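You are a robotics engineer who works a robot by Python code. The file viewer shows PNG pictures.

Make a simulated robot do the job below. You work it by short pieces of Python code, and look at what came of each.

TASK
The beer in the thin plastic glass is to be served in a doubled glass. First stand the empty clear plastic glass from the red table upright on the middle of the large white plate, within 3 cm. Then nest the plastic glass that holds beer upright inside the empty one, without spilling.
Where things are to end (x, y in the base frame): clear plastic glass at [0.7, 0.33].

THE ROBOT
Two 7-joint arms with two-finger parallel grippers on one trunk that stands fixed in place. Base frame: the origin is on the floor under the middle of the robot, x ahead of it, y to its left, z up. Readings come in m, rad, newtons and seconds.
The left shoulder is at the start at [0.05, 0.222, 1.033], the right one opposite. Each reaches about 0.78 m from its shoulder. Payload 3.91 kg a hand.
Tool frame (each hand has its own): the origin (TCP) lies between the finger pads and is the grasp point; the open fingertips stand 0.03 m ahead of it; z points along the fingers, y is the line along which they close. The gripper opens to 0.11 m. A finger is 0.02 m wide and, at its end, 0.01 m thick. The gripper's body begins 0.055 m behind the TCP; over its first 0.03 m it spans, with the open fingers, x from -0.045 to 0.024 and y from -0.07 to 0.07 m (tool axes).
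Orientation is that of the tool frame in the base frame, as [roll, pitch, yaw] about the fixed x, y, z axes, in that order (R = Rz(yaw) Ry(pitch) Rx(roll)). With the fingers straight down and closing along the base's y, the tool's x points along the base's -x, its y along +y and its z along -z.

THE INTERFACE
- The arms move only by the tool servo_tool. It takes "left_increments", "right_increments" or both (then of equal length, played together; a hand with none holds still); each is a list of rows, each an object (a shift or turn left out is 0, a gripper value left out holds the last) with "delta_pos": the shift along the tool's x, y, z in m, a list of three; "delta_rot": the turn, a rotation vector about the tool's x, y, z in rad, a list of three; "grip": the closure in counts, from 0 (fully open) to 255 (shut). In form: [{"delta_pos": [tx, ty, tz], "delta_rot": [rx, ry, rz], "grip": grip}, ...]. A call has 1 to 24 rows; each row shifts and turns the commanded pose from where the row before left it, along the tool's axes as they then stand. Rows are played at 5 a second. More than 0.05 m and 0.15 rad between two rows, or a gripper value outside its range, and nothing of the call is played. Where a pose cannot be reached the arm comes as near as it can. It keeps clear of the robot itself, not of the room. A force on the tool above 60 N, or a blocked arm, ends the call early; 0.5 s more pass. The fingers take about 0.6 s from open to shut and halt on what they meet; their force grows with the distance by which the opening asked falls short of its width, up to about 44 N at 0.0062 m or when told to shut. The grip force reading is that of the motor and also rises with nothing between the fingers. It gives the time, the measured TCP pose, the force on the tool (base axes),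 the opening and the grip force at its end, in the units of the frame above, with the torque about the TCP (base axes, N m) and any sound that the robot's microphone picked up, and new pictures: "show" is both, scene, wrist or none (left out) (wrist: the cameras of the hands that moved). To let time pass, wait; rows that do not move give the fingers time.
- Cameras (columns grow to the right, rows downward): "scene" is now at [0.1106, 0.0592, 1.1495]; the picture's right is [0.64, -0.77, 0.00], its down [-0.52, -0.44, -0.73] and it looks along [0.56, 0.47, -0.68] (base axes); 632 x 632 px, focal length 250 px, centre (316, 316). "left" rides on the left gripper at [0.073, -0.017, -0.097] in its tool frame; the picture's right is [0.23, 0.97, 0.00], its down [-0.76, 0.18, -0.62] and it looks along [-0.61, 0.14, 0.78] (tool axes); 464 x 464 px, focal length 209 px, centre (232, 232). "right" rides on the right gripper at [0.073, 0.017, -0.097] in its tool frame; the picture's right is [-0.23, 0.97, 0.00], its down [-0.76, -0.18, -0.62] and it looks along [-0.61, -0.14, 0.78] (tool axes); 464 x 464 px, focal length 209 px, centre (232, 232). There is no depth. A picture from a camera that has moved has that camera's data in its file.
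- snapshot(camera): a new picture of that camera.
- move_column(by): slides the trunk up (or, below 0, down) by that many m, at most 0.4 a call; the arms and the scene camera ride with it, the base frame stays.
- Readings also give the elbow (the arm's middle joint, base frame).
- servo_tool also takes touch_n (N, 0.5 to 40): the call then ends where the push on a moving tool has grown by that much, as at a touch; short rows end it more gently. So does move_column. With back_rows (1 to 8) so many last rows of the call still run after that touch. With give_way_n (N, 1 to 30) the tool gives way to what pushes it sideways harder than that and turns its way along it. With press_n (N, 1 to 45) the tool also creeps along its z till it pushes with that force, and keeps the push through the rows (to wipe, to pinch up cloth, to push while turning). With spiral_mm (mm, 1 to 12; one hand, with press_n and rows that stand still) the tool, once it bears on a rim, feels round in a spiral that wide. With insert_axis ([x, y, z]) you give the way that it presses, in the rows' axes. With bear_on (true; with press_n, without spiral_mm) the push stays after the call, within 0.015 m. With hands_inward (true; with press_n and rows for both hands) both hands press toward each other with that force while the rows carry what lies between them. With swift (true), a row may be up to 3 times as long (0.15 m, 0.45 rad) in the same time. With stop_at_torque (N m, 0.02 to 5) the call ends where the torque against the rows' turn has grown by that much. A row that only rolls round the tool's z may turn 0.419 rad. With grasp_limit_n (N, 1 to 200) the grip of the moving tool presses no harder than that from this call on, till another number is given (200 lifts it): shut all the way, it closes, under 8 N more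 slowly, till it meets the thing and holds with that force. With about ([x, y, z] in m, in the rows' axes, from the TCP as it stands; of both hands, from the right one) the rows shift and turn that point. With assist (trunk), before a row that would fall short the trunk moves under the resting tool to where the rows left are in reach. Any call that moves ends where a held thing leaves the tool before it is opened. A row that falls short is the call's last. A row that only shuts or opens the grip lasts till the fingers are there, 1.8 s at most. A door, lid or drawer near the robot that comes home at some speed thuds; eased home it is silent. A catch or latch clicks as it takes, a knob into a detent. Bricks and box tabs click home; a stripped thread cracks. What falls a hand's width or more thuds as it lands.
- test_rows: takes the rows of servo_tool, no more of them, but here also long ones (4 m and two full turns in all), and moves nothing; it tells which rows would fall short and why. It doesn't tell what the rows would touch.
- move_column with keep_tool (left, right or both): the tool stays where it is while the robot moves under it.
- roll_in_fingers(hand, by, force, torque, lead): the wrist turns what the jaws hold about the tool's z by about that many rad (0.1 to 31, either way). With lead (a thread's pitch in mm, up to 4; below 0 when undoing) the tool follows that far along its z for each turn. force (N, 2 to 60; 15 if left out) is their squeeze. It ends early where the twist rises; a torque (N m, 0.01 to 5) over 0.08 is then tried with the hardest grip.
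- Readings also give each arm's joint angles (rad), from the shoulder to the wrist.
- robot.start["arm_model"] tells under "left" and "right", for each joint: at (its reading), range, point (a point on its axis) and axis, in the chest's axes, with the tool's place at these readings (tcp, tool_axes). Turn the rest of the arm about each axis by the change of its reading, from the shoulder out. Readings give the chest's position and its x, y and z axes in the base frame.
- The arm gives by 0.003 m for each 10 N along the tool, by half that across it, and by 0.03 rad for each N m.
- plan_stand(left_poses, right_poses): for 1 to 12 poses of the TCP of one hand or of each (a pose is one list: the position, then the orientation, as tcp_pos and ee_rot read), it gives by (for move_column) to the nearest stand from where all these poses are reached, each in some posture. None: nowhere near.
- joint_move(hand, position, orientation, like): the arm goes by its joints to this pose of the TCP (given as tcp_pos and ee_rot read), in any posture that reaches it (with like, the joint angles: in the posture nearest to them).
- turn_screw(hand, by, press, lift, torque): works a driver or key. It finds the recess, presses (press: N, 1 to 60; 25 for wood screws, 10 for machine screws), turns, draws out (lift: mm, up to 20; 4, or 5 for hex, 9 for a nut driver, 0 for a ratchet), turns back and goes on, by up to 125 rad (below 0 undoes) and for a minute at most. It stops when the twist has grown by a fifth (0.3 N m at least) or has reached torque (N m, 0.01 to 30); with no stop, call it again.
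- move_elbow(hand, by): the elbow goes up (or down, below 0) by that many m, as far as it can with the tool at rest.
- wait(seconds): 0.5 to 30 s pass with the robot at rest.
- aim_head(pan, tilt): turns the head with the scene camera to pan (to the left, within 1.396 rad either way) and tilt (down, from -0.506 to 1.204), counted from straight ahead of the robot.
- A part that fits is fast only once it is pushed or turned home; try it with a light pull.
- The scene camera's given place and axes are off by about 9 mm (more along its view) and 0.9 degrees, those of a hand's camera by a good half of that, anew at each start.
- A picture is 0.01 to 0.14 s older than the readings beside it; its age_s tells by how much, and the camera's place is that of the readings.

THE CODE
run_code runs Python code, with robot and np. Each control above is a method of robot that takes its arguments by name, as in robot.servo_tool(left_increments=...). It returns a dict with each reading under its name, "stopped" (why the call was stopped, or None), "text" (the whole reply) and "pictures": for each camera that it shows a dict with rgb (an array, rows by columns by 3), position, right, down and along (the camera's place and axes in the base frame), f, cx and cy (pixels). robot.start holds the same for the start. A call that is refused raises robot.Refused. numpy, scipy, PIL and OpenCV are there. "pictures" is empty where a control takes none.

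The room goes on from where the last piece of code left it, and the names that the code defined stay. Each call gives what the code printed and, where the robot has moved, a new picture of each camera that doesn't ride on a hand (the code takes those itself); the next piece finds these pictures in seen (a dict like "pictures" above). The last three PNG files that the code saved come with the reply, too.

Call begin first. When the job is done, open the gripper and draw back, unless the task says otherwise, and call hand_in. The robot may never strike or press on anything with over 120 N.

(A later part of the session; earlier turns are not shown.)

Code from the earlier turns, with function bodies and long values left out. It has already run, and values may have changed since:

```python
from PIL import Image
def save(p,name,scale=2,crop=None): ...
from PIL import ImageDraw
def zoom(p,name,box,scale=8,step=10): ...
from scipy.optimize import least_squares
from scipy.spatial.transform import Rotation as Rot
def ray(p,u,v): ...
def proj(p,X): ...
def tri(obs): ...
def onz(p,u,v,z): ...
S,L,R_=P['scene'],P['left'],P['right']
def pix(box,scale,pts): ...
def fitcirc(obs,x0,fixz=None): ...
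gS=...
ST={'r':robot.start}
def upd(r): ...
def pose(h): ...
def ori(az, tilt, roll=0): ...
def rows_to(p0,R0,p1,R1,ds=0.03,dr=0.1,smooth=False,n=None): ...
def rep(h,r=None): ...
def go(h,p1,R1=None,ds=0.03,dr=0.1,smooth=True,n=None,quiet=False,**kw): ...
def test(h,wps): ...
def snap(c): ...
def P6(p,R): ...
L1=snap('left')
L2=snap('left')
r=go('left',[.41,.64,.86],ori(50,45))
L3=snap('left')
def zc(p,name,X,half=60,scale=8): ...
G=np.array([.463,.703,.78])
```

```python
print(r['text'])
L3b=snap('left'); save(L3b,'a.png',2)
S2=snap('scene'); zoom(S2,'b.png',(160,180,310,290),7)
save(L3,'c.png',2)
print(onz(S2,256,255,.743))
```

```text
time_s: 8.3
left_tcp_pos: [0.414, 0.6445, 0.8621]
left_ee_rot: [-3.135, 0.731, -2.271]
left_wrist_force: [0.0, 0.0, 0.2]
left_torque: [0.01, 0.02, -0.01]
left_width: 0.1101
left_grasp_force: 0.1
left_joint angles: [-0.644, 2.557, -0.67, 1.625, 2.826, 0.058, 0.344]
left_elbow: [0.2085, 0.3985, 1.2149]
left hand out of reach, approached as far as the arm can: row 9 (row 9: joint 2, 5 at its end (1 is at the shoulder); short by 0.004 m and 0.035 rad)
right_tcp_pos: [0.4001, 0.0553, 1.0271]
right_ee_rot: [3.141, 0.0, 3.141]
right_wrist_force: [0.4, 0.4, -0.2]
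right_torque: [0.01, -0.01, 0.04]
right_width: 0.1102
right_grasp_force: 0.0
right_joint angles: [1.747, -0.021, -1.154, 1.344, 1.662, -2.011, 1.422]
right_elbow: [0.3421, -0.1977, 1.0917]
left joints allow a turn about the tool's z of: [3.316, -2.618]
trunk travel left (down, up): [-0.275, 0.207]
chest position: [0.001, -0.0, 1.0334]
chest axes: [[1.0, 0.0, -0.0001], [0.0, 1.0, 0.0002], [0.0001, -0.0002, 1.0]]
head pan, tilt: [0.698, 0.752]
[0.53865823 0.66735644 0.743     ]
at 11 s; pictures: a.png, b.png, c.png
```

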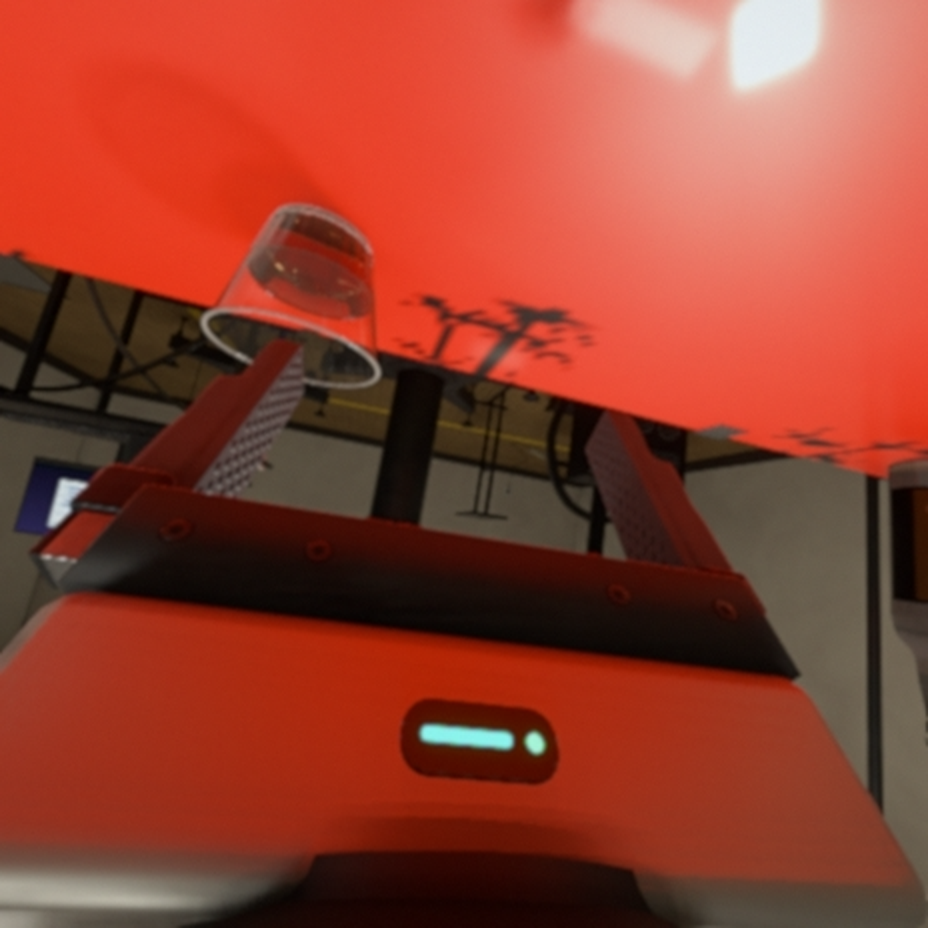

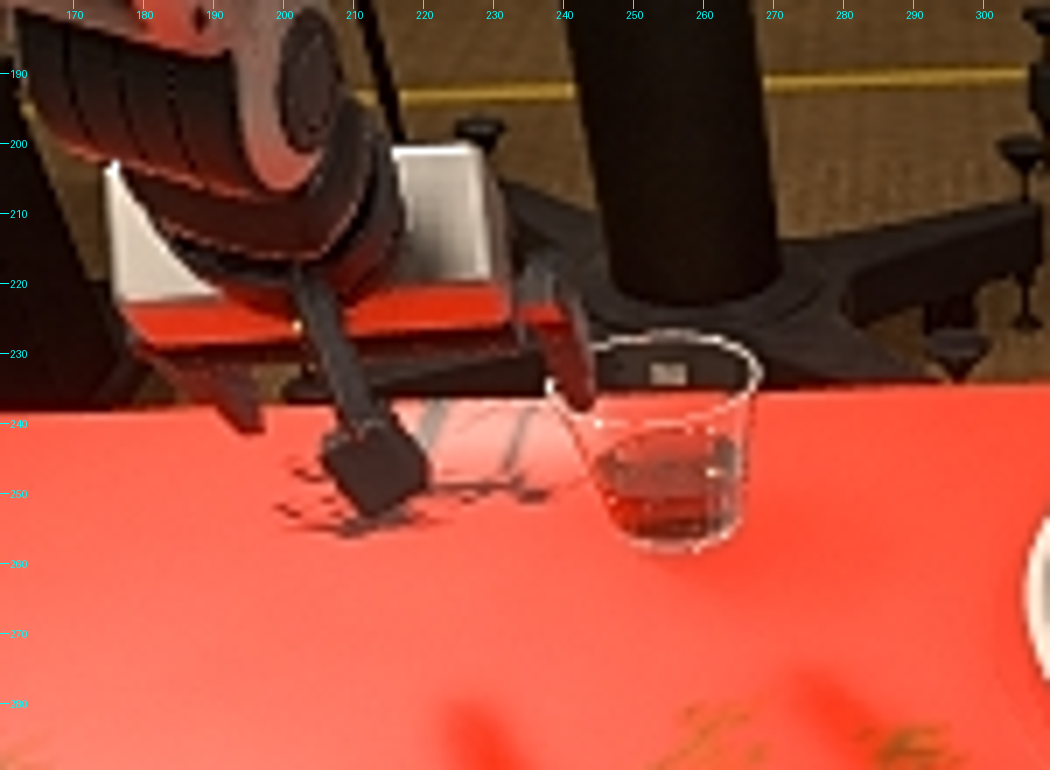

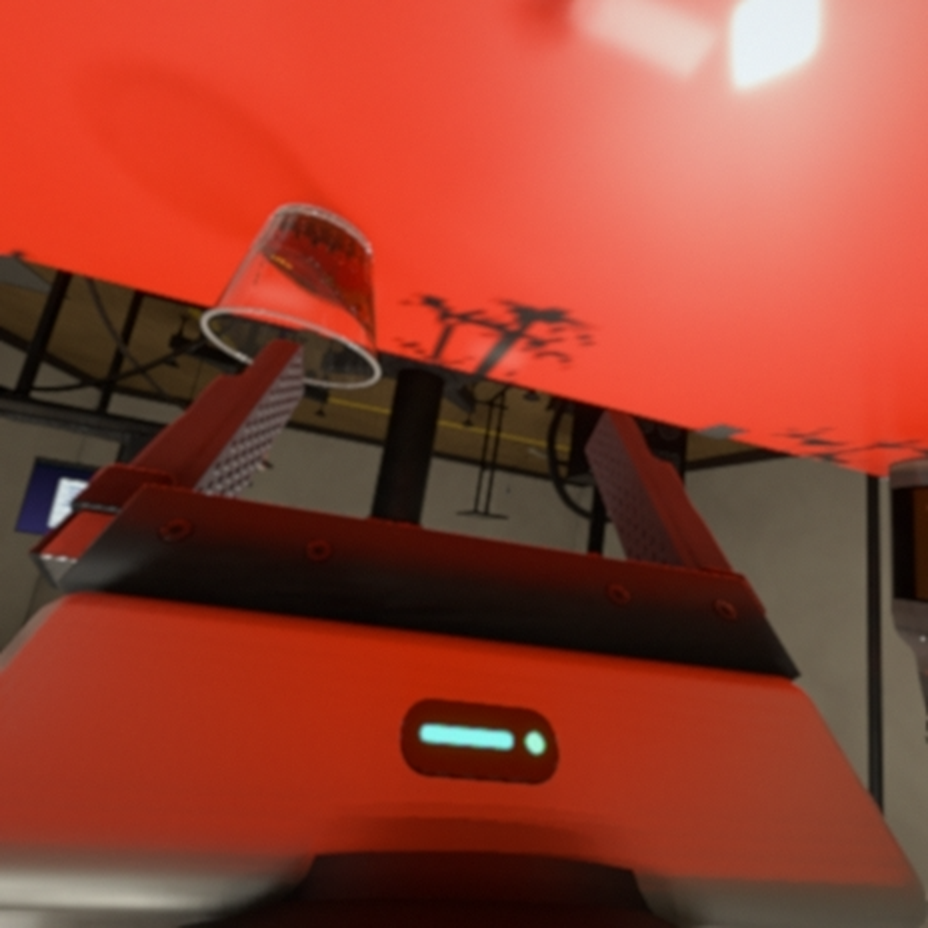

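```python
AM=robot.start['arm_model']
def fk(h,q,chest=None):
    m=AM[h]; chest=np.array(ST['r']['chest position']) if chest is None else np.array(chest)
    Rm=np.eye(3);t=np.zeros(3);pts=[]
    for i in range(7):
        a=np.array(m['axis'][i]);a/=np.linalg.norm(a);p=np.array(m['point'][i])
        pts.append(Rm@p+t+chest)
        Ri=Rot.from_rotvec(a*(q[i]-m['at'][i])).as_matrix()
        t=t+Rm@(p-Ri@p);Rm=Rm@Ri
    return Rm@np.array(m['tcp'])+t+chest,Rot.from_matrix(Rm@np.array(m['tool_axes']).T),np.array(pts)
q=ST['r']['left_joint angles'];p,Rr,pts=fk('left',q);print(p,Rr.as_euler('xyz'),pts[3])
def iks(h,p,Rt,chest=None,N=60,seed=0):
    rg=np.array(AM[h]['range']);rng=np.random.default_rng(seed);out=[]
    for k in range(N):
        q0=rng.uniform(rg[:,0],rg[:,1])
        def res(q):
            a,b,_=fk(h,q,chest);return np.r_[a-p,0.3*(b*Rt.inv()).as_rotvec()]
        s=least_squares(res,q0,bounds=(rg[:,0],rg[:,1]),max_nfev=40)
        if np.abs(s.fun).max()<1e-4:
            out.append((np.minimum(s.x-rg[:,0],rg[:,1]-s.x).min(),s.x,fk(h,s.x,chest)[2][3]))
    out.sort(key=lambda t:-t[0]);return out
for nm,p,Rt in [('plate',[.7,.33,.84],ori(9,42)),('beer',[.54,.667,.83],ori(42,42)),('empty',[.372,.234,.81],ori(0,42))]:
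    print(nm)
    for m,q,e in iks('left',np.array(p),Rt,N=24)[:8]: print('  ',round(m,2),q.round(2),e.round(3))
```

```text
[0.41481019 0.64497001 0.8635001 ] [-3.13399549  0.73117699 -2.26895257] [0.20849302 0.39679492 1.2170148 ]
plate
   0.96 [ 1.22  0.6  -1.02  1.    0.79 -1.04  0.52] [0.294 0.375 0.955]
   0.6 [ 1.6   0.64 -1.84  1.   -1.89  0.76 -2.4 ] [0.301 0.385 1.035]
   0.27 [ 1.79  0.55 -2.3   1.    1.55 -0.57  0.79] [0.308 0.366 1.078]
   0.11 [ 1.85 -0.15  2.45  1.    1.38  0.46  2.34] [0.34 0.19 1.1 ]
beer
   0.91 [ 0.78  0.97 -0.24  0.96  0.59 -1.1   0.4 ] [0.186 0.464 0.923]
   0.72 [ 1.14  0.32  1.12  0.96 -0.6  -1.09 -0.42] [0.306 0.333 0.926]
   0.58 [ 1.66  0.31  1.98  0.96 -1.39 -0.66 -0.79] [0.328 0.33  1.051]
   0.55 [ 1.68  1.18 -2.02  0.96  1.32 -0.7   0.75] [0.18  0.491 1.039]
   0.4 [1.77 0.36 2.17 0.96 1.55 0.54 2.34] [0.32  0.343 1.075]
   0.11 [1.91 0.48 2.46 0.96 1.12 0.37 2.44] [0.299 0.372 1.104]
empty
at 11 s; pictures: none, as the robot has not moved
```

```python
r=upd(robot.move_column(by=0.18)); rep('left'); print(r['chest position'])
for cz in (1.034,1.10):
  for az in (0,-30,-50):
    print(cz,az)
    for m,q,e in iks('left',np.array([.372,.234,.81]),ori(az,42),chest=[0,0,cz],N=16)[:4]: print('  ',round(m,2),q.round(2),e.round(3))
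for cz in (1.034,1.10):
  for nm,p,Rt in [('plate',[.7,.33,.80],ori(5,42)),('plate',[.7,.33,.9],ori(5,42))]:
    print(cz,nm,p)
    for m,q,e in iks('left',np.array(p),Rt,chest=[0,0,cz],N=12)[:3]: print('  ',round(m,2),q.round(2),e.round(3))
```

```text
left pos [0.4117 0.6454 1.041 ] z [ 0.434  0.505 -0.746] y [-0.763  0.647 -0.006] F [0.2, 0.1, 0.4] w 0.1101 gf 0.1 elbow [0.2096, 0.3976, 1.3945] stop None
[0.0002, -0.0007, 1.2108]
1.034 0
1.034 -30
   0.08 [ 1.38  1.5  -1.76  2.44 -2.33  0.71 -2.44] [0.089 0.518 1.023]
   0.08 [ 2.04  1.46 -2.44  2.44  0.77 -0.66  0.78] [0.097 0.517 1.041]
   0.08 [ 0.66  1.49 -1.02  2.44  0.83 -0.75  0.65] [0.084 0.517 1.008]
   0.08 [-0.15  0.99 -0.01  2.44  0.9  -1.17  0.22] [0.046 0.471 0.87 ]
1.034 -50
   0.22 [ 0.56  1.51 -0.87  2.3   1.41 -0.65 -0.13] [0.079 0.518 1.012]
   0.22 [-0.56  1.86  0.1   2.3   1.46 -0.32 -0.03] [0.113 0.507 1.097]
   0.22 [-0.55  1.89  0.08  2.3   1.46 -0.29 -0.02] [0.117 0.504 1.104]
   0.02 [ 0.04  1.43 -0.31  2.3  -1.75  0.74  2.98] [0.071 0.516 0.986]
1.1 0
   0.1 [-0.15  0.72 -0.31  2.42  0.17 -1.35  0.72] [0.034 0.415 0.873]
1.1 -30
   0.19 [ 0.67  1.41 -1.27  2.32 -2.61  0.64 -2.36] [0.097 0.513 1.051]
   0.19 [ 1.44  1.39 -2.09  2.32  0.42 -0.58  0.99] [0.119 0.512 1.081]
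   0.19 [-0.21  0.22  0.21  2.32 -2.49  1.48  2.7 ] [0.009 0.291 0.813]
   0.19 [-0.96  2.27  0.08  2.32 -0.35 -0.55  2.15] [0.221 0.448 1.194]
1.1 -50
   0.32 [ 0.22  1.37 -0.71  2.19  1.24 -0.58 -0.17] [0.08  0.512 1.034]
   0.08 [ 0.03  1.31 -0.48  2.19 -1.9   0.66  2.92] [0.071 0.507 1.015]
   0.06 [ 1.87  1.36 -2.51  2.19  1.14 -0.29  0.1 ] [0.126 0.511 1.107]
1.034 plate [0.7, 0.33, 0.8]
   0.91 [ 1.14  0.58 -0.98  0.94  0.81 -0.93  0.41] [0.289 0.371 0.936]
   0.01 [ 1.78 -0.08  2.55  0.94 -1.72 -0.42 -0.97] [0.345 0.211 1.08 ]
1.034 plate [0.7, 0.33, 0.9]
   0.89 [ 1.33  0.62 -1.03  1.01  0.91 -1.11  0.41] [0.297 0.382 0.985]
1.1 plate [0.7, 0.33, 0.8]
   0.76 [ 1.06  0.51 -0.98  0.8   0.78 -0.78  0.38] [0.289 0.353 0.978]
   0.31 [ 1.12  0.54 -1.17  0.8  -2.25  0.73 -2.7 ] [0.292 0.359 0.992]
   0.25 [ 1.5  -0.15  2.18  0.8  -1.3  -0.52 -0.98] [0.345 0.195 1.067]
1.1 plate [0.7, 0.33, 0.9]
   0.44 [ 1.47  0.66 -1.6   0.98 -1.96  0.8  -2.56] [0.296 0.39  1.075]
   0.22 [ 1.78 -0.18  2.29  0.98 -1.53 -0.58 -0.94] [0.342 0.183 1.147]
at 14 s; pictures: scene
```

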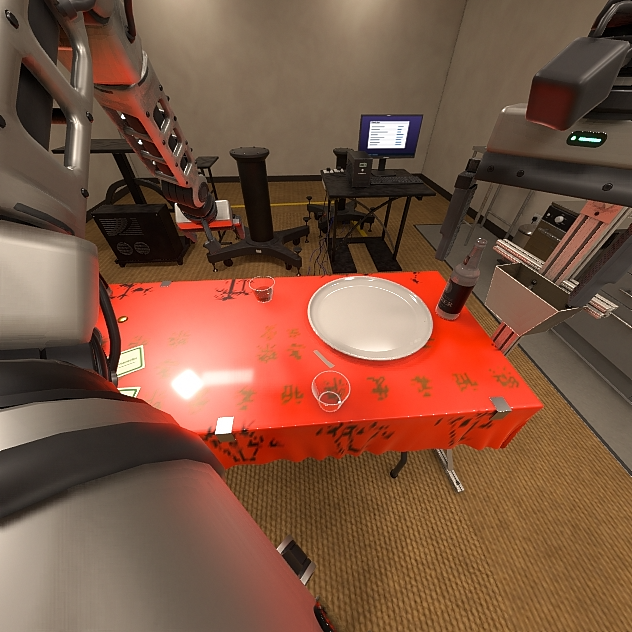

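```python
def rep(h,r=None):
    r=r or ST['r']; p,R=pose(h)
    print(h,'pos',p,'z',R.apply([0,0,1]).round(3),'y',R.apply([0,1,0]).round(3),'F',r[h+'_wrist_force'],'w',r[h+'_width'],'gf',r[h+'_grasp_force'],'\n   q',r[h+'_joint angles'],'elbow',r[h+'_elbow'],'chest',r['chest position'][2],'stop',r['stopped'])
    for l in r['text'].split('\n'):
        if ':' not in l or not l.split(':')[0].startswith(('time_s','left_','right_','trunk travel','chest','head pan','left joints','right joints')): print('   !!',l)
test('right',[([.36,-.12,1.19],ori(0,0))])
r=go('right',[.36,-.12,1.19],ori(0,0))
def ik_near(h,p,Rt,q0,chest=None,w=0.003):
    rg=np.array(AM[h]['range']);q0=np.clip(q0,rg[:,0]+1e-3,rg[:,1]-1e-3)
    def res(q):
        a,b,_=fk(h,q,chest);return np.r_[a-p,0.3*(b*Rt.inv()).as_rotvec(),w*(q-q0)]
    s=least_squares(res,q0,bounds=(rg[:,0],rg[:,1]));return s.x,np.abs(s.fun[:6]).max()
pt=np.array([.372,.234,1.0]);Rt=ori(-30,40)
qq,e=ik_near('left',pt,Rt,np.array([.3,1.1,-.6,2.3,.7,-1.0,.4]));print(qq.round(2),e,fk('left',qq)[2][3])
q0=np.array(ST['r']['left_joint angles'])
for s in np.linspace(0,1,9): 
    a,b,pts=fk('left',q0+(qq-q0)*s);print(a.round(3),pts[3].round(3))
```

```text
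every row is in reach
right pos [ 0.359  -0.12    1.1929] z [-0.     0.003 -1.   ] y [-0.001  1.     0.003] F [-0.4, -1.0, -0.6] w 0.1102 gf 0.1 
   q [1.951, 0.654, -1.424, 1.929, 1.997, -1.806, 1.346] elbow [0.28, -0.3912, 1.307] chest 1.2141 stop None
[ 0.26  1.42 -0.52  2.44  0.94 -0.89  0.54] 2.9802319204463856e-05 [0.08057307 0.515129   1.16601197]
[0.413 0.645 1.044] [0.208 0.396 1.398]
[0.37  0.605 0.994] [0.172 0.429 1.391]
[0.339 0.551 0.954] [0.139 0.457 1.375]
[0.321 0.489 0.929] [0.11  0.48  1.351]
[0.314 0.428 0.917] [0.087 0.499 1.32 ]
[0.317 0.371 0.918] [0.072 0.512 1.283]
[0.329 0.32  0.931] [0.066 0.519 1.244]
[0.349 0.274 0.958] [0.069 0.52  1.204]
[0.372 0.234 1.   ] [0.081 0.515 1.166]
at 16 s; pictures: scene
```

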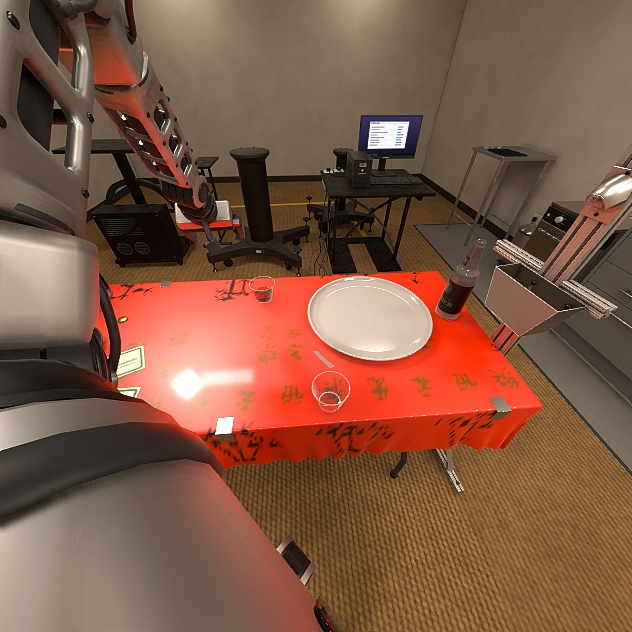

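```python
pt=np.array([.50,.33,1.06]);Rt=ori(-10,40)
qq,e=ik_near('left',pt,Rt,np.array([.6,1.0,-.7,1.9,.7,-1.2,.5]));print(qq.round(2),e,fk('left',qq)[2][3])
q0=np.array(ST['r']['left_joint angles'])
zs=[fk('left',q0+(qq-q0)*s)[0].round(3) for s in np.linspace(0,1,9)];print(zs)
if min(z[2] for z in zs)>0.93:
    r=upd(robot.joint_move(hand='left',position=list(map(float,pt)),orientation=list(map(float,Rt.as_euler('xyz'))),like=list(map(float,qq))));rep('left')
    L4=snap('left');save(L4,'a.png',2)
```

```text
[ 0.67  1.17 -0.51  1.98  1.06 -1.23  0.44] 1.2978960342080459e-05 [0.14077533 0.49264243 1.12658558]
[array([0.413, 0.645, 1.044]), array([0.38 , 0.622, 1.011]), array([0.362, 0.584, 0.981]), array([0.36 , 0.538, 0.96 ]), array([0.371, 0.491, 0.95 ]), array([0.394, 0.446, 0.953]), array([0.426, 0.404, 0.97 ]), array([0.464, 0.365, 1.006]), array([0.5 , 0.33, 1.06])]
left pos [0.5    0.3284 1.0604] z [ 0.636 -0.112 -0.764] y [0.173 0.985 0.   ] F [-0.5, -0.6, 0.1] w 0.1101 gf 0.0 
   q [0.668, 1.175, -0.518, 1.988, 1.061, -1.222, 0.443] elbow [0.1414, 0.4928, 1.1288] chest 1.2131 stop None
at 20 s; pictures: scene, a.png
```

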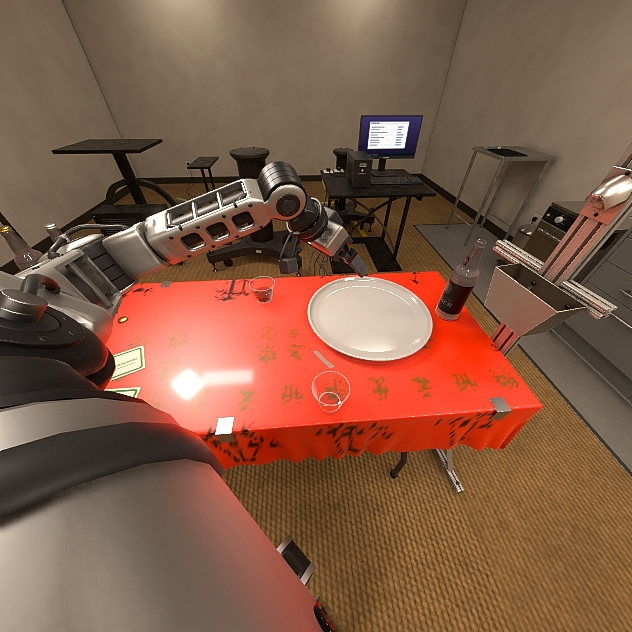

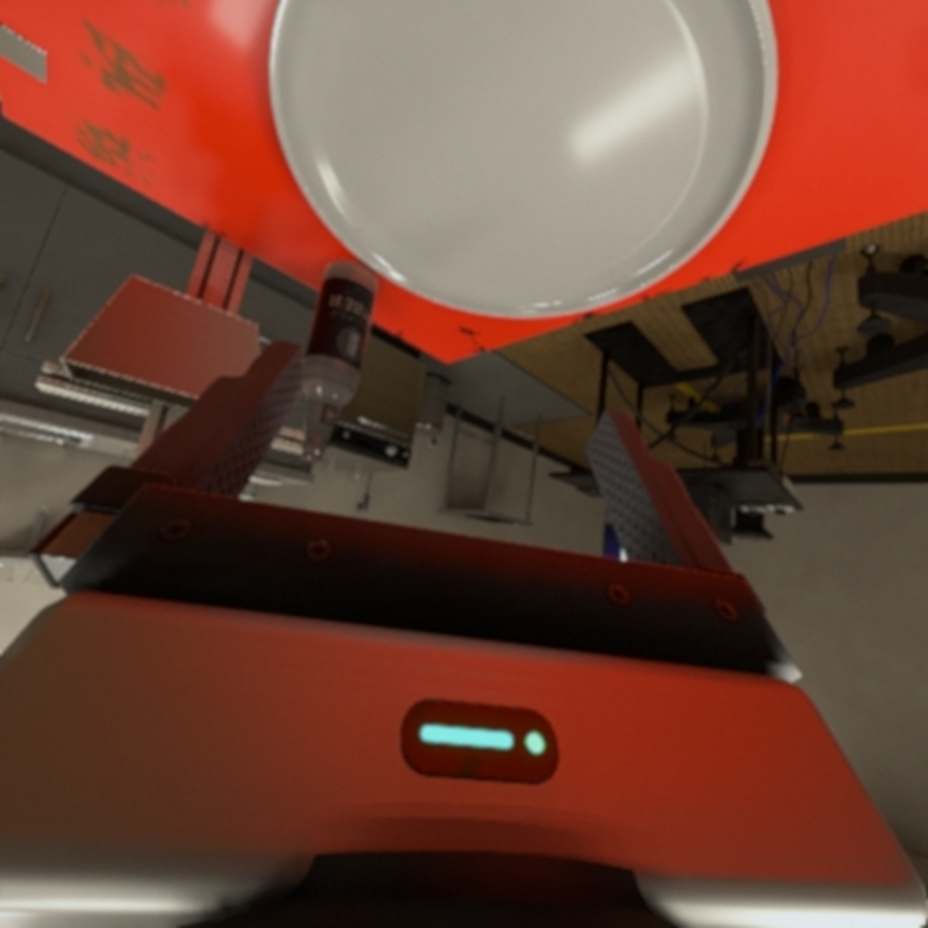

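```python
def brief(h):
    r=ST['r'];print(np.round(r[h+'_tcp_pos'],4),'q',np.round(r[h+'_joint angles'],2),'el',np.round(r[h+'_elbow'],3),'ch',r['chest position'][2],'F',r[h+'_wrist_force'],'w',r[h+'_width'],r[h+'_grasp_force'])
def flags(r):
    return [l for l in r['text'].split('\n') if 'reach' in l or 'short' in l or 'sound' in l.lower() or 'stop' in l.lower()]
def safe(h,p1,R1=None,seg=0.06,segr=0.2,ds=0.02,dr=0.06,q6min=0.4,**kw):
    # goes in checked pieces; halts if the wrist nears its straight pose or a row would fall short
    p0,R0=pose(h);p1=np.array(p1,float)
    if R1 is None:R1=R0
    rv=(R0.inv()*R1).as_rotvec()
    n=max(1,int(np.ceil(max(np.linalg.norm(p1-p0)/seg,np.linalg.norm(rv)/segr))))
    for i in range(1,n+1):
        pa,Ra=pose(h);pb=p0+(p1-p0)*i/n;Rb=R0*Rot.from_rotvec(rv*i/n)
        rows=rows_to(pa,Ra,pb,Rb,ds,dr,True)
        t=robot.test_rows(**{h+'_increments':rows})['text']
        if 'every row is in reach' not in t: print('TEST',t);return False
        r=upd(robot.servo_tool(**{h+'_increments':rows},**kw));brief(h)
        if r['stopped'] or flags(r): print('STOP',r['stopped'],flags(r));return False
        if abs(r[h+'_joint angles'][5])<q6min: print('wrist nearly straight');return False
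    return True
off=0.123
ok=safe('left',[.372,.234,.90+off],ori(-30,40)) 
ok=ok and safe('left',[.372,.234,.82+off],ori(-30,40))
L5=snap('left');save(L5,'a.png',2)
```

```text
[0.4577 0.2988 1.0483] q [ 0.55  1.28 -0.5   2.16  1.1  -1.13  0.47] el [0.117 0.503 1.142] ch 1.2131 F [-0.3, -0.6, -0.3] w 0.1101 0.0
[0.4137 0.2656 1.0343] q [ 0.43  1.38 -0.5   2.33  1.09 -1.01  0.5 ] el [0.093 0.514 1.165] ch 1.2131 F [0.1, 0.6, -0.1] w 0.1101 0.1
[0.372  0.2335 1.0241] q [ 0.36  1.45 -0.52  2.46  1.05 -0.94  0.53] el [0.082 0.516 1.177] ch 1.2131 F [0.4, 0.4, -0.7] w 0.1101 0.0
[0.3739 0.2337 0.9844] q [ 0.27  1.4  -0.59  2.42  0.89 -0.87  0.55] el [0.08  0.514 1.161] ch 1.2131 F [-0.4, -0.2, -0.4] w 0.1101 0.1
[0.3701 0.2345 0.9405] q [ 0.18  1.35 -0.65  2.36  0.74 -0.79  0.56] el [0.08  0.508 1.14 ] ch 1.2131 F [-0.1, -0.2, -0.4] w 0.1101 0.1
at 26 s; pictures: scene, a.png
```

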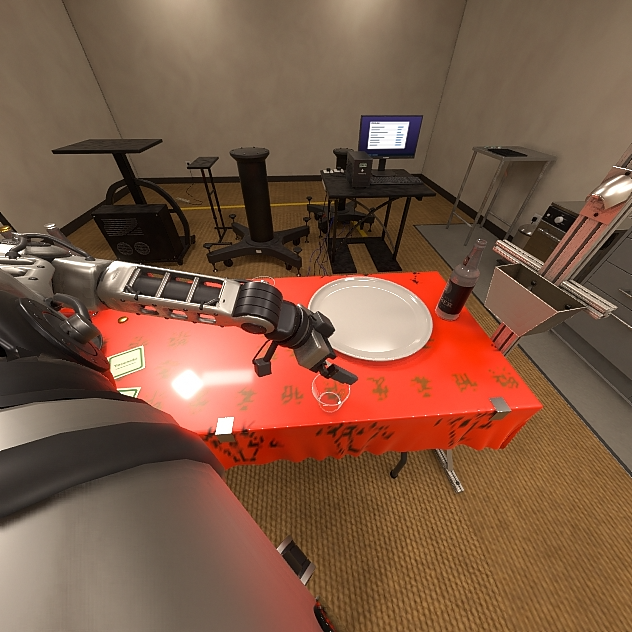

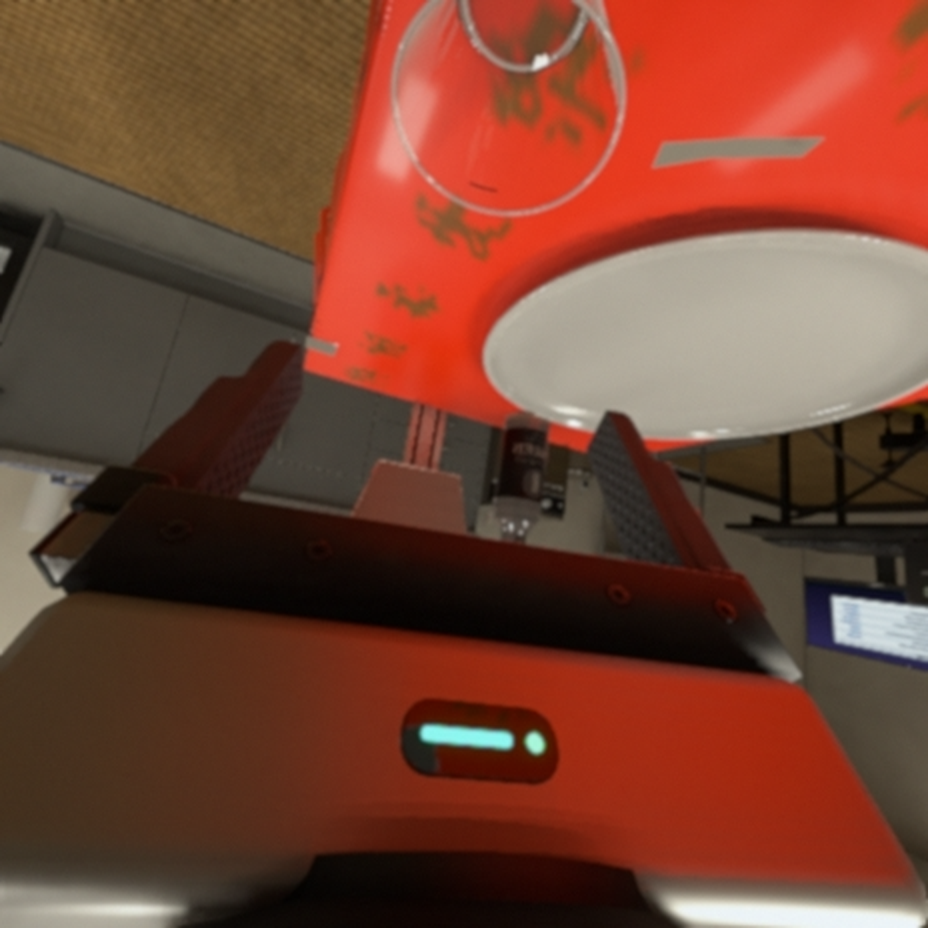

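```python
from scipy.ndimage import map_coordinates,gaussian_filter
def circ(c,r,n=72,Rm=None):
    a=np.linspace(0,2*np.pi,n,endpoint=False);X=np.c_[r*np.cos(a),r*np.sin(a),0*a]
    if Rm is not None:X=Rm.apply(X)
    return X+np.array(c)
def overlay(p,name,sets,box=None,scale=2):
    im=Image.fromarray(np.asarray(p['rgb']).astype('uint8'))
    box=box or (0,0,im.width,im.height);im=im.crop(box);im=im.resize((int(im.width*scale),int(im.height*scale)),Image.BICUBIC);d=ImageDraw.Draw(im)
    for X,col in sets:
        for u,v in np.atleast_2d(proj(p,X)):
            x=(u+0.5-box[0])*scale;y=(v+0.5-box[1])*scale;d.ellipse([x-1.5,y-1.5,x+1.5,y+1.5],fill=col)
    im.save(name)
pT,RT=pose('left')
fing=[pT+RT.apply([x,y,z]) for x in(-.01,.01) for y in(-.055,.055) for z in (.03,.02,.01,0,-.01,-.02,-.03)]
overlay(L5,'a.png',[(np.array(fing),'cyan'),(circ([.372,.2345,.809],.043),'lime'),(circ([.372,.2345,.743],.026),'yellow'),(circ([.70,.33,.77],.205),'blue')],box=(60,0,400,300),scale=3.5)
overlay(L4,'b.png',[(circ([.70,.33,.77],.205),'blue'),(np.array([.7,.33,.75]),'blue')])
```

```text
at 26 s; pictures: a.png, b.png
```

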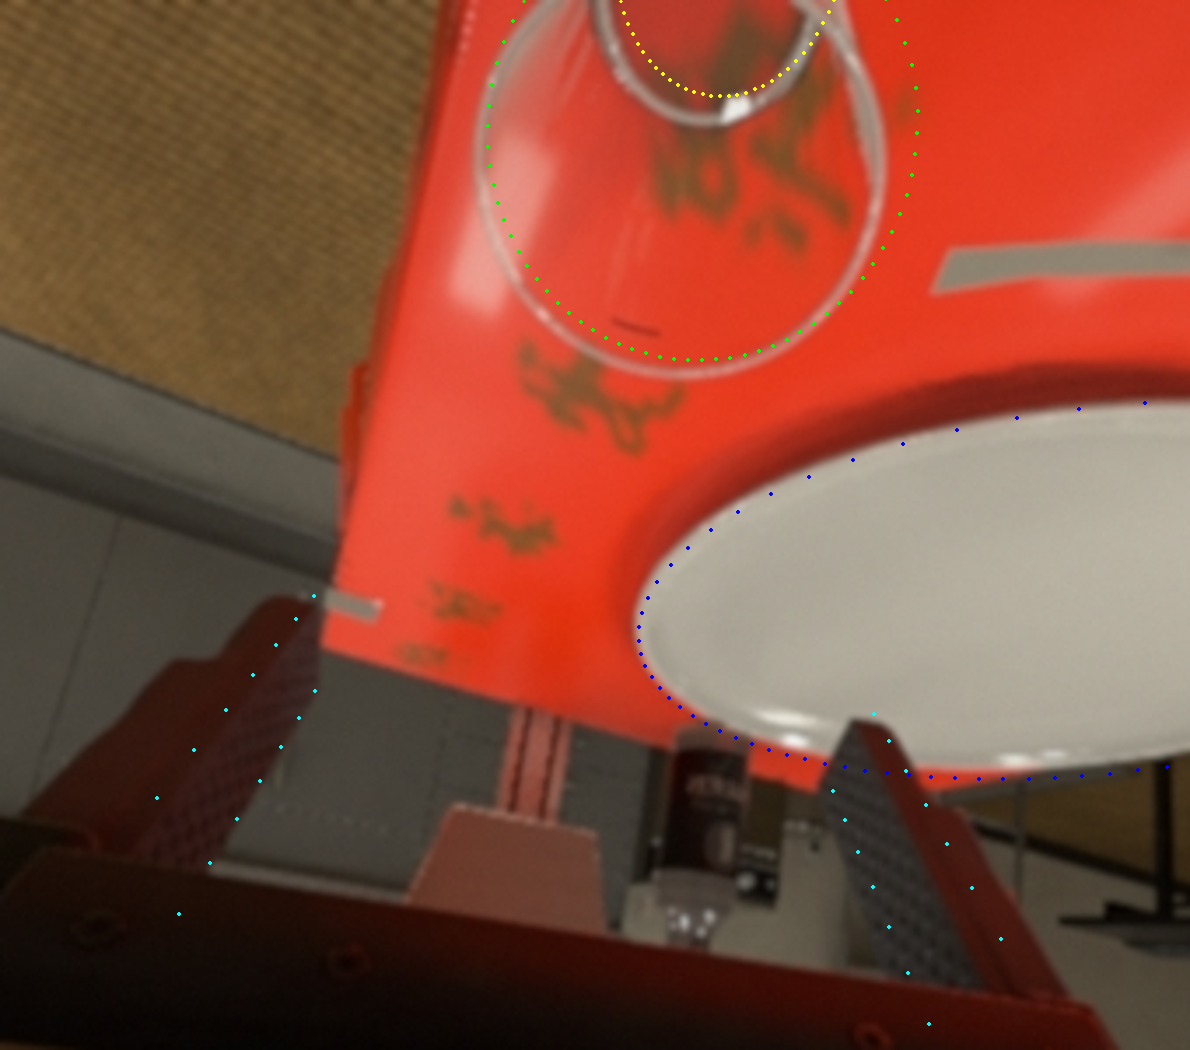

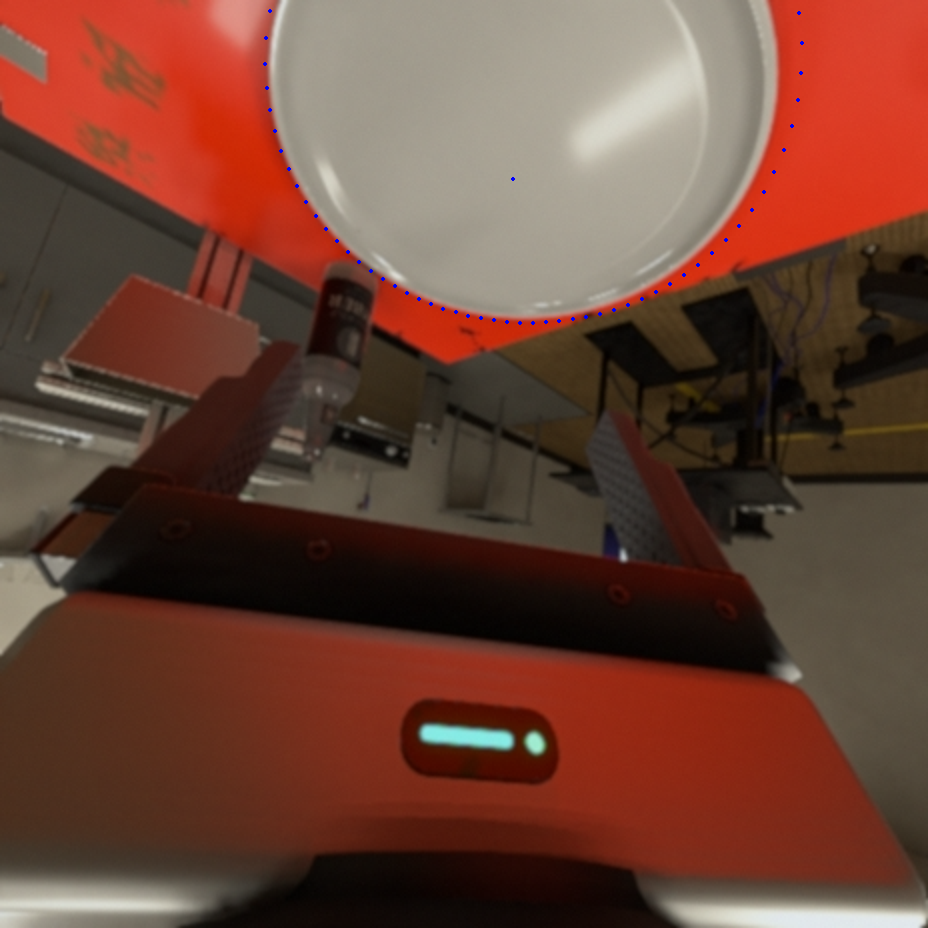

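```python
V=[]
def view(c='left'):
    p=snap(c);pT,RT=pose(c) if c!='scene' else (None,None);p['pT']=pT;p['RT']=RT;V.append(p);return p
L5['pT'],L5['RT']=pose('left');V.append(L5)
ok=safe('left',[.385,.225,.93],ori(-30,10));view()
ok=ok and safe('left',[.36,.27,.93],ori(-60,15));view()
ok=ok and safe('left',[.32,.30,.93],ori(-55,30));view()
if ok:
    r=upd(robot.move_column(by=-0.06));rep('left');view()
W=Image.new('RGB',(464*3,464*2))
for i,p in enumerate(V): W.paste(Image.fromarray(p['rgb']),((i%3)*464,(i//3)*464))
W.save('a.png')
```

```text
[0.3751 0.2332 0.9383] q [ 0.34  1.22 -0.68  2.32  0.89 -1.09  0.46] el [0.105 0.496 1.107] ch 1.2131 F [0.3, -1.2, 0.1] w 0.1101 0.0
[0.3794 0.2262 0.9351] q [ 0.5   1.07 -0.74  2.23  0.99 -1.39  0.4 ] el [0.137 0.477 1.086] ch 1.2131 F [-0.2, -0.7, 0.6] w 0.1101 0.0
[0.3857 0.2257 0.9288] q [ 0.62  0.95 -0.79  2.11  1.04 -1.59  0.38] el [0.167 0.454 1.07 ] ch 1.2131 F [0.0, 0.6, -0.1] w 0.1101 0.1
[0.378  0.2397 0.9286] q [ 0.58  1.04 -0.77  2.13  1.11 -1.5   0.17] el [0.152 0.47  1.087] ch 1.2131 F [0.6, -0.8, 0.1] w 0.1101 0.1
[0.3674 0.2549 0.9304] q [ 0.53  1.14 -0.74  2.15  1.19 -1.4  -0.05] el [0.133 0.489 1.105] ch 1.2131 F [-0.6, -0.1, -0.4] w 0.1101 0.0
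[0.3599 0.2693 0.929 ] q [ 0.49  1.24 -0.72  2.14  1.29 -1.3  -0.29] el [0.115 0.5   1.121] ch 1.2131 F [0.5, 0.4, -0.8] w 0.1101 0.0
[0.3403 0.285  0.9312] q [ 0.33  1.47 -0.7   2.21  1.39 -0.97 -0.32] el [0.08  0.517 1.178] ch 1.2131 F [-0.1, 0.2, 1.0] w 0.1101 0.1
[0.3197 0.3    0.9282] q [ 0.23  1.69 -0.79  2.24  1.56 -0.56 -0.47] el [0.06  0.519 1.237] ch 1.2131 F [0.0, 0.2, -0.4] w 0.1101 0.0
left pos [0.3209 0.2999 0.8692] z [ 0.291 -0.411 -0.864] y [0.82  0.573 0.003] F [-0.7, 0.4, 0.7] w 0.1101 gf 0.1 
   q [0.227, 1.691, -0.785, 2.239, 1.559, -0.569, -0.466] elbow [0.0594, 0.5192, 1.1789] chest 1.1536 stop None
at 38 s; pictures: scene, a.png
```

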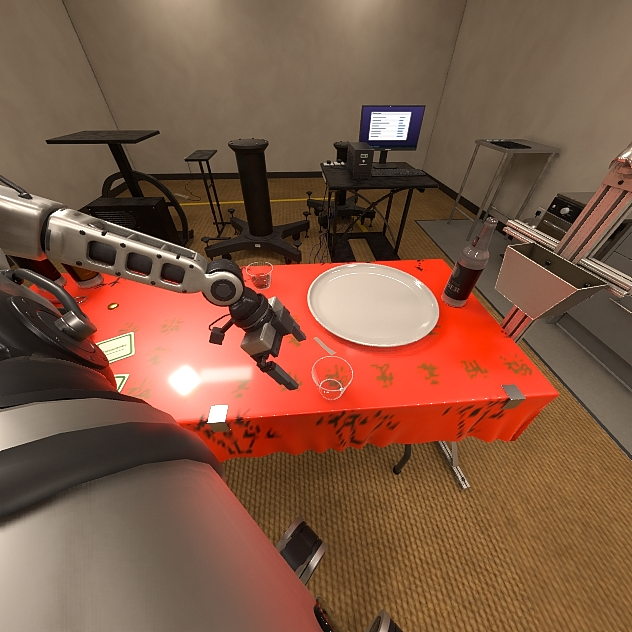

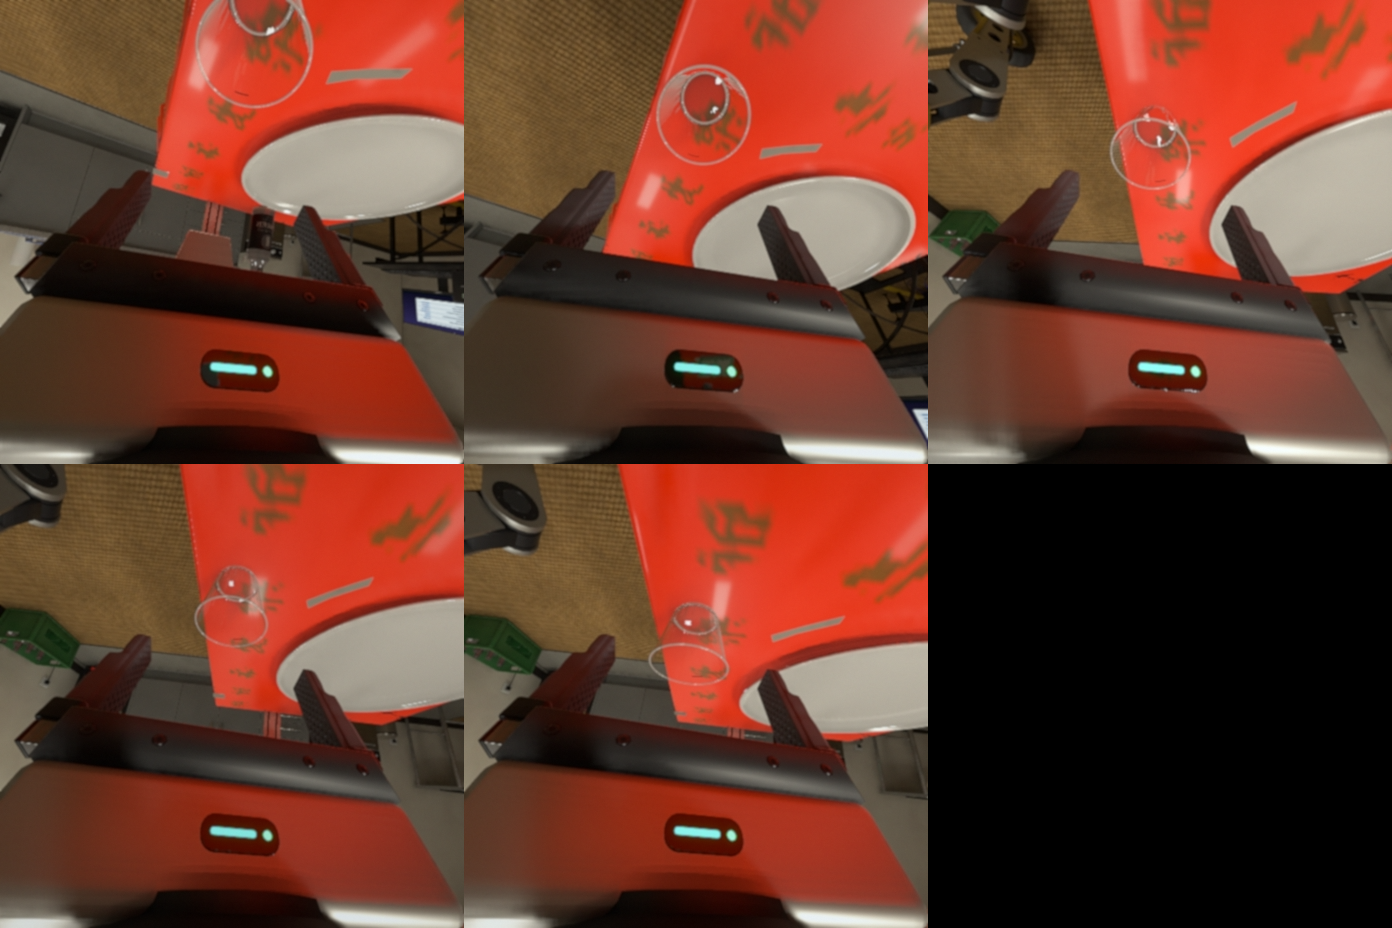

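```python
import cv2
def ridge(p,X,srch=8,thr=12):
    B=gaussian_filter(np.asarray(p['rgb'])[:,:,2].astype(float),0.6)
    uv=proj(p,X);t=np.roll(uv,-1,0)-np.roll(uv,1,0);nn=np.c_[t[:,1],-t[:,0]];nn/=np.linalg.norm(nn,axis=1)[:,None]
    s=np.arange(-srch,srch+.01,.2);out=[]
    for c,n in zip(uv,nn):
        f=lambda o:map_coordinates(B,[c[1]+n[1]*(s+o),c[0]+n[0]*(s+o)],order=1,mode='nearest')
        sc=f(0)-np.maximum(f(-3),f(3));k=sc.argmax()
        sc2=f(0)-0.5*(f(-3)+f(3));lo=max(0,k-6);k2=lo+sc2[lo:k+7].argmax();pt=c+n*s[k2]
        if sc[k]>thr and 2<pt[0]<B.shape[1]-3 and 2<pt[1]<B.shape[0]-3: out.append(pt)
    return np.array(out)
def plate_pts(p,c=[.70,.325,.77],r=.2,srch=14):
    I=np.asarray(p['rgb']).astype(float);Bc=gaussian_filter(I[:,:,2],.6);Rc=gaussian_filter(I[:,:,0],.6)
    X=circ(c,r,90);ok=(X-p['position'])@p['along']>.05
    uv=proj(p,X);uo=proj(p,circ(c,r*1.01,90));t=np.roll(uv,-1,0)-np.roll(uv,1,0);nn=np.c_[t[:,1],-t[:,0]];nn/=np.linalg.norm(nn,axis=1)[:,None]
    nn*=np.sign(((uo-uv)*nn).sum(1))[:,None]
    s=np.arange(-srch,srch+.01,.2);out=[]
    for c_,n,o in zip(uv,nn,ok):
        if not o: continue
        f=lambda A,o:map_coordinates(A,[c_[1]+n[1]*(s+o),c_[0]+n[0]*(s+o)],order=1,mode='nearest')
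        g=f(Bc,-1)-f(Bc,1);k=g.argmax();pt=c_+n*s[k]
        if g[k]>25 and f(Rc,3)[k]>2.5*f(Bc,3)[k] and f(Rc,3)[k]>110 and f(Bc,-3)[k]>110 and 3<pt[0]<I.shape[1]-4 and 3<pt[1]<I.shape[0]-4: out.append(pt)
    return np.array(out)
L['pT']=np.array(robot.start['left_tcp_pos']);L['RT']=Rot.from_euler('xyz',robot.start['left_ee_rot'])
views=V[:5]+[L]
rimobs=[(p,ridge(p,circ([.371,.232,.807],.042,60),srch=8)) for p in views]
plobs=[(p,plate_pts(p)) for p in views+[L4]]
def cam(p,c):
    # c: shift(3) in camera axes, turn(3), k1
    M=np.array([p['right'],p['down'],p['along']]).T;M2=M@Rot.from_rotvec(c[3:6]).as_matrix()
    q=dict(p);q['position']=np.array(p['position'])+M@c[:3];q['right'],q['down'],q['along']=M2.T;q['k1']=c[6];return q
def proj(p,X):
    d=np.asarray(X)-np.array(p['position']); z=d@np.array(p['along'])
    x=(d@np.array(p['right']))/z;y=(d@np.array(p['down']))/z;k=1+p.get('k1',0)*np.minimum(x*x+y*y,3)
    return np.stack([p['cx']-0.5+p['f']*x*k,p['cy']-0.5+p['f']*y*k],-1)
def cdist(p,pts,c,r,Rm=None):
    X=circ(c,r,240,Rm);uv=proj(p,X);uv[(X-p['position'])@p['along']<.02]=1e5
    D=np.linalg.norm(pts[:,None]-uv[None],axis=2);k=D.argmin(1);t=uv[(k+1)%240]-uv[k-1];t/=np.linalg.norm(t,axis=1)[:,None]+1e-9
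    d=pts-uv[k];return d[:,0]*t[:,1]-d[:,1]*t[:,0]
def resb(x,k1free=True):
    c=x[:7];out=[c[:3]/.004,c[3:6]/.008,[c[6]/(.05 if k1free else 1e-5)]]
    for p,pts in rimobs:
        if len(pts):out.append(cdist(cam(p,c),pts,x[7:10],x[10])/.7)
    for p,pts in plobs:
        if len(pts):out.append(cdist(cam(p,c),pts,x[11:14],x[14])/.7)
    return np.concatenate(out)
for kf in (False,True):
    s=least_squares(resb,np.r_[np.zeros(7),.372,.234,.808,.042,.7,.325,.77,.2],loss='soft_l1',args=(kf,),x_scale=.001)
    print(kf,s.x.round(4),s.cost,np.median(np.abs(s.fun))*.7,len(s.fun))
CL=s.x[:7];xb=s.x
W=Image.new('RGB',(464*3,300*2))
for i,(p,pts) in enumerate(rimobs):
    im=Image.fromarray(p['rgb']);d=ImageDraw.Draw(im)
    for u,v in list(pts)+list(plobs[i][1]): d.point((u+.5,v+.5),fill='blue')
    W.paste(im.crop((0,0,464,300)),((i%3)*464,(i//3)*300))
W.save('b.png')
overlay(cam(L5,CL),'a.png',[(np.array(fing),'cyan'),(circ(xb[7:10],xb[10]),'lime'),(circ([*xb[7:9],.743],.026),'yellow'),(circ(xb[11:14],xb[14]),'blue')],box=(60,0,400,300),scale=3.5)
```

```text
False [ 0.0028  0.0036 -0.01   -0.0017 -0.0011 -0.0017  0.      0.3731  0.2329
  0.8089  0.0434  0.7024  0.3275  0.7652  0.2044] 155.08400075457482 0.3038088440798232 620
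True [ 2.800e-03  3.800e-03 -1.100e-02 -1.200e-03 -5.000e-04 -1.700e-03
  5.700e-03  3.730e-01  2.330e-01  8.089e-01  4.340e-02  7.027e-01
  3.275e-01  7.648e-01  2.043e-01] 151.6928917302539 0.2976453398654744 620
at 38 s; pictures: b.png, a.png
```

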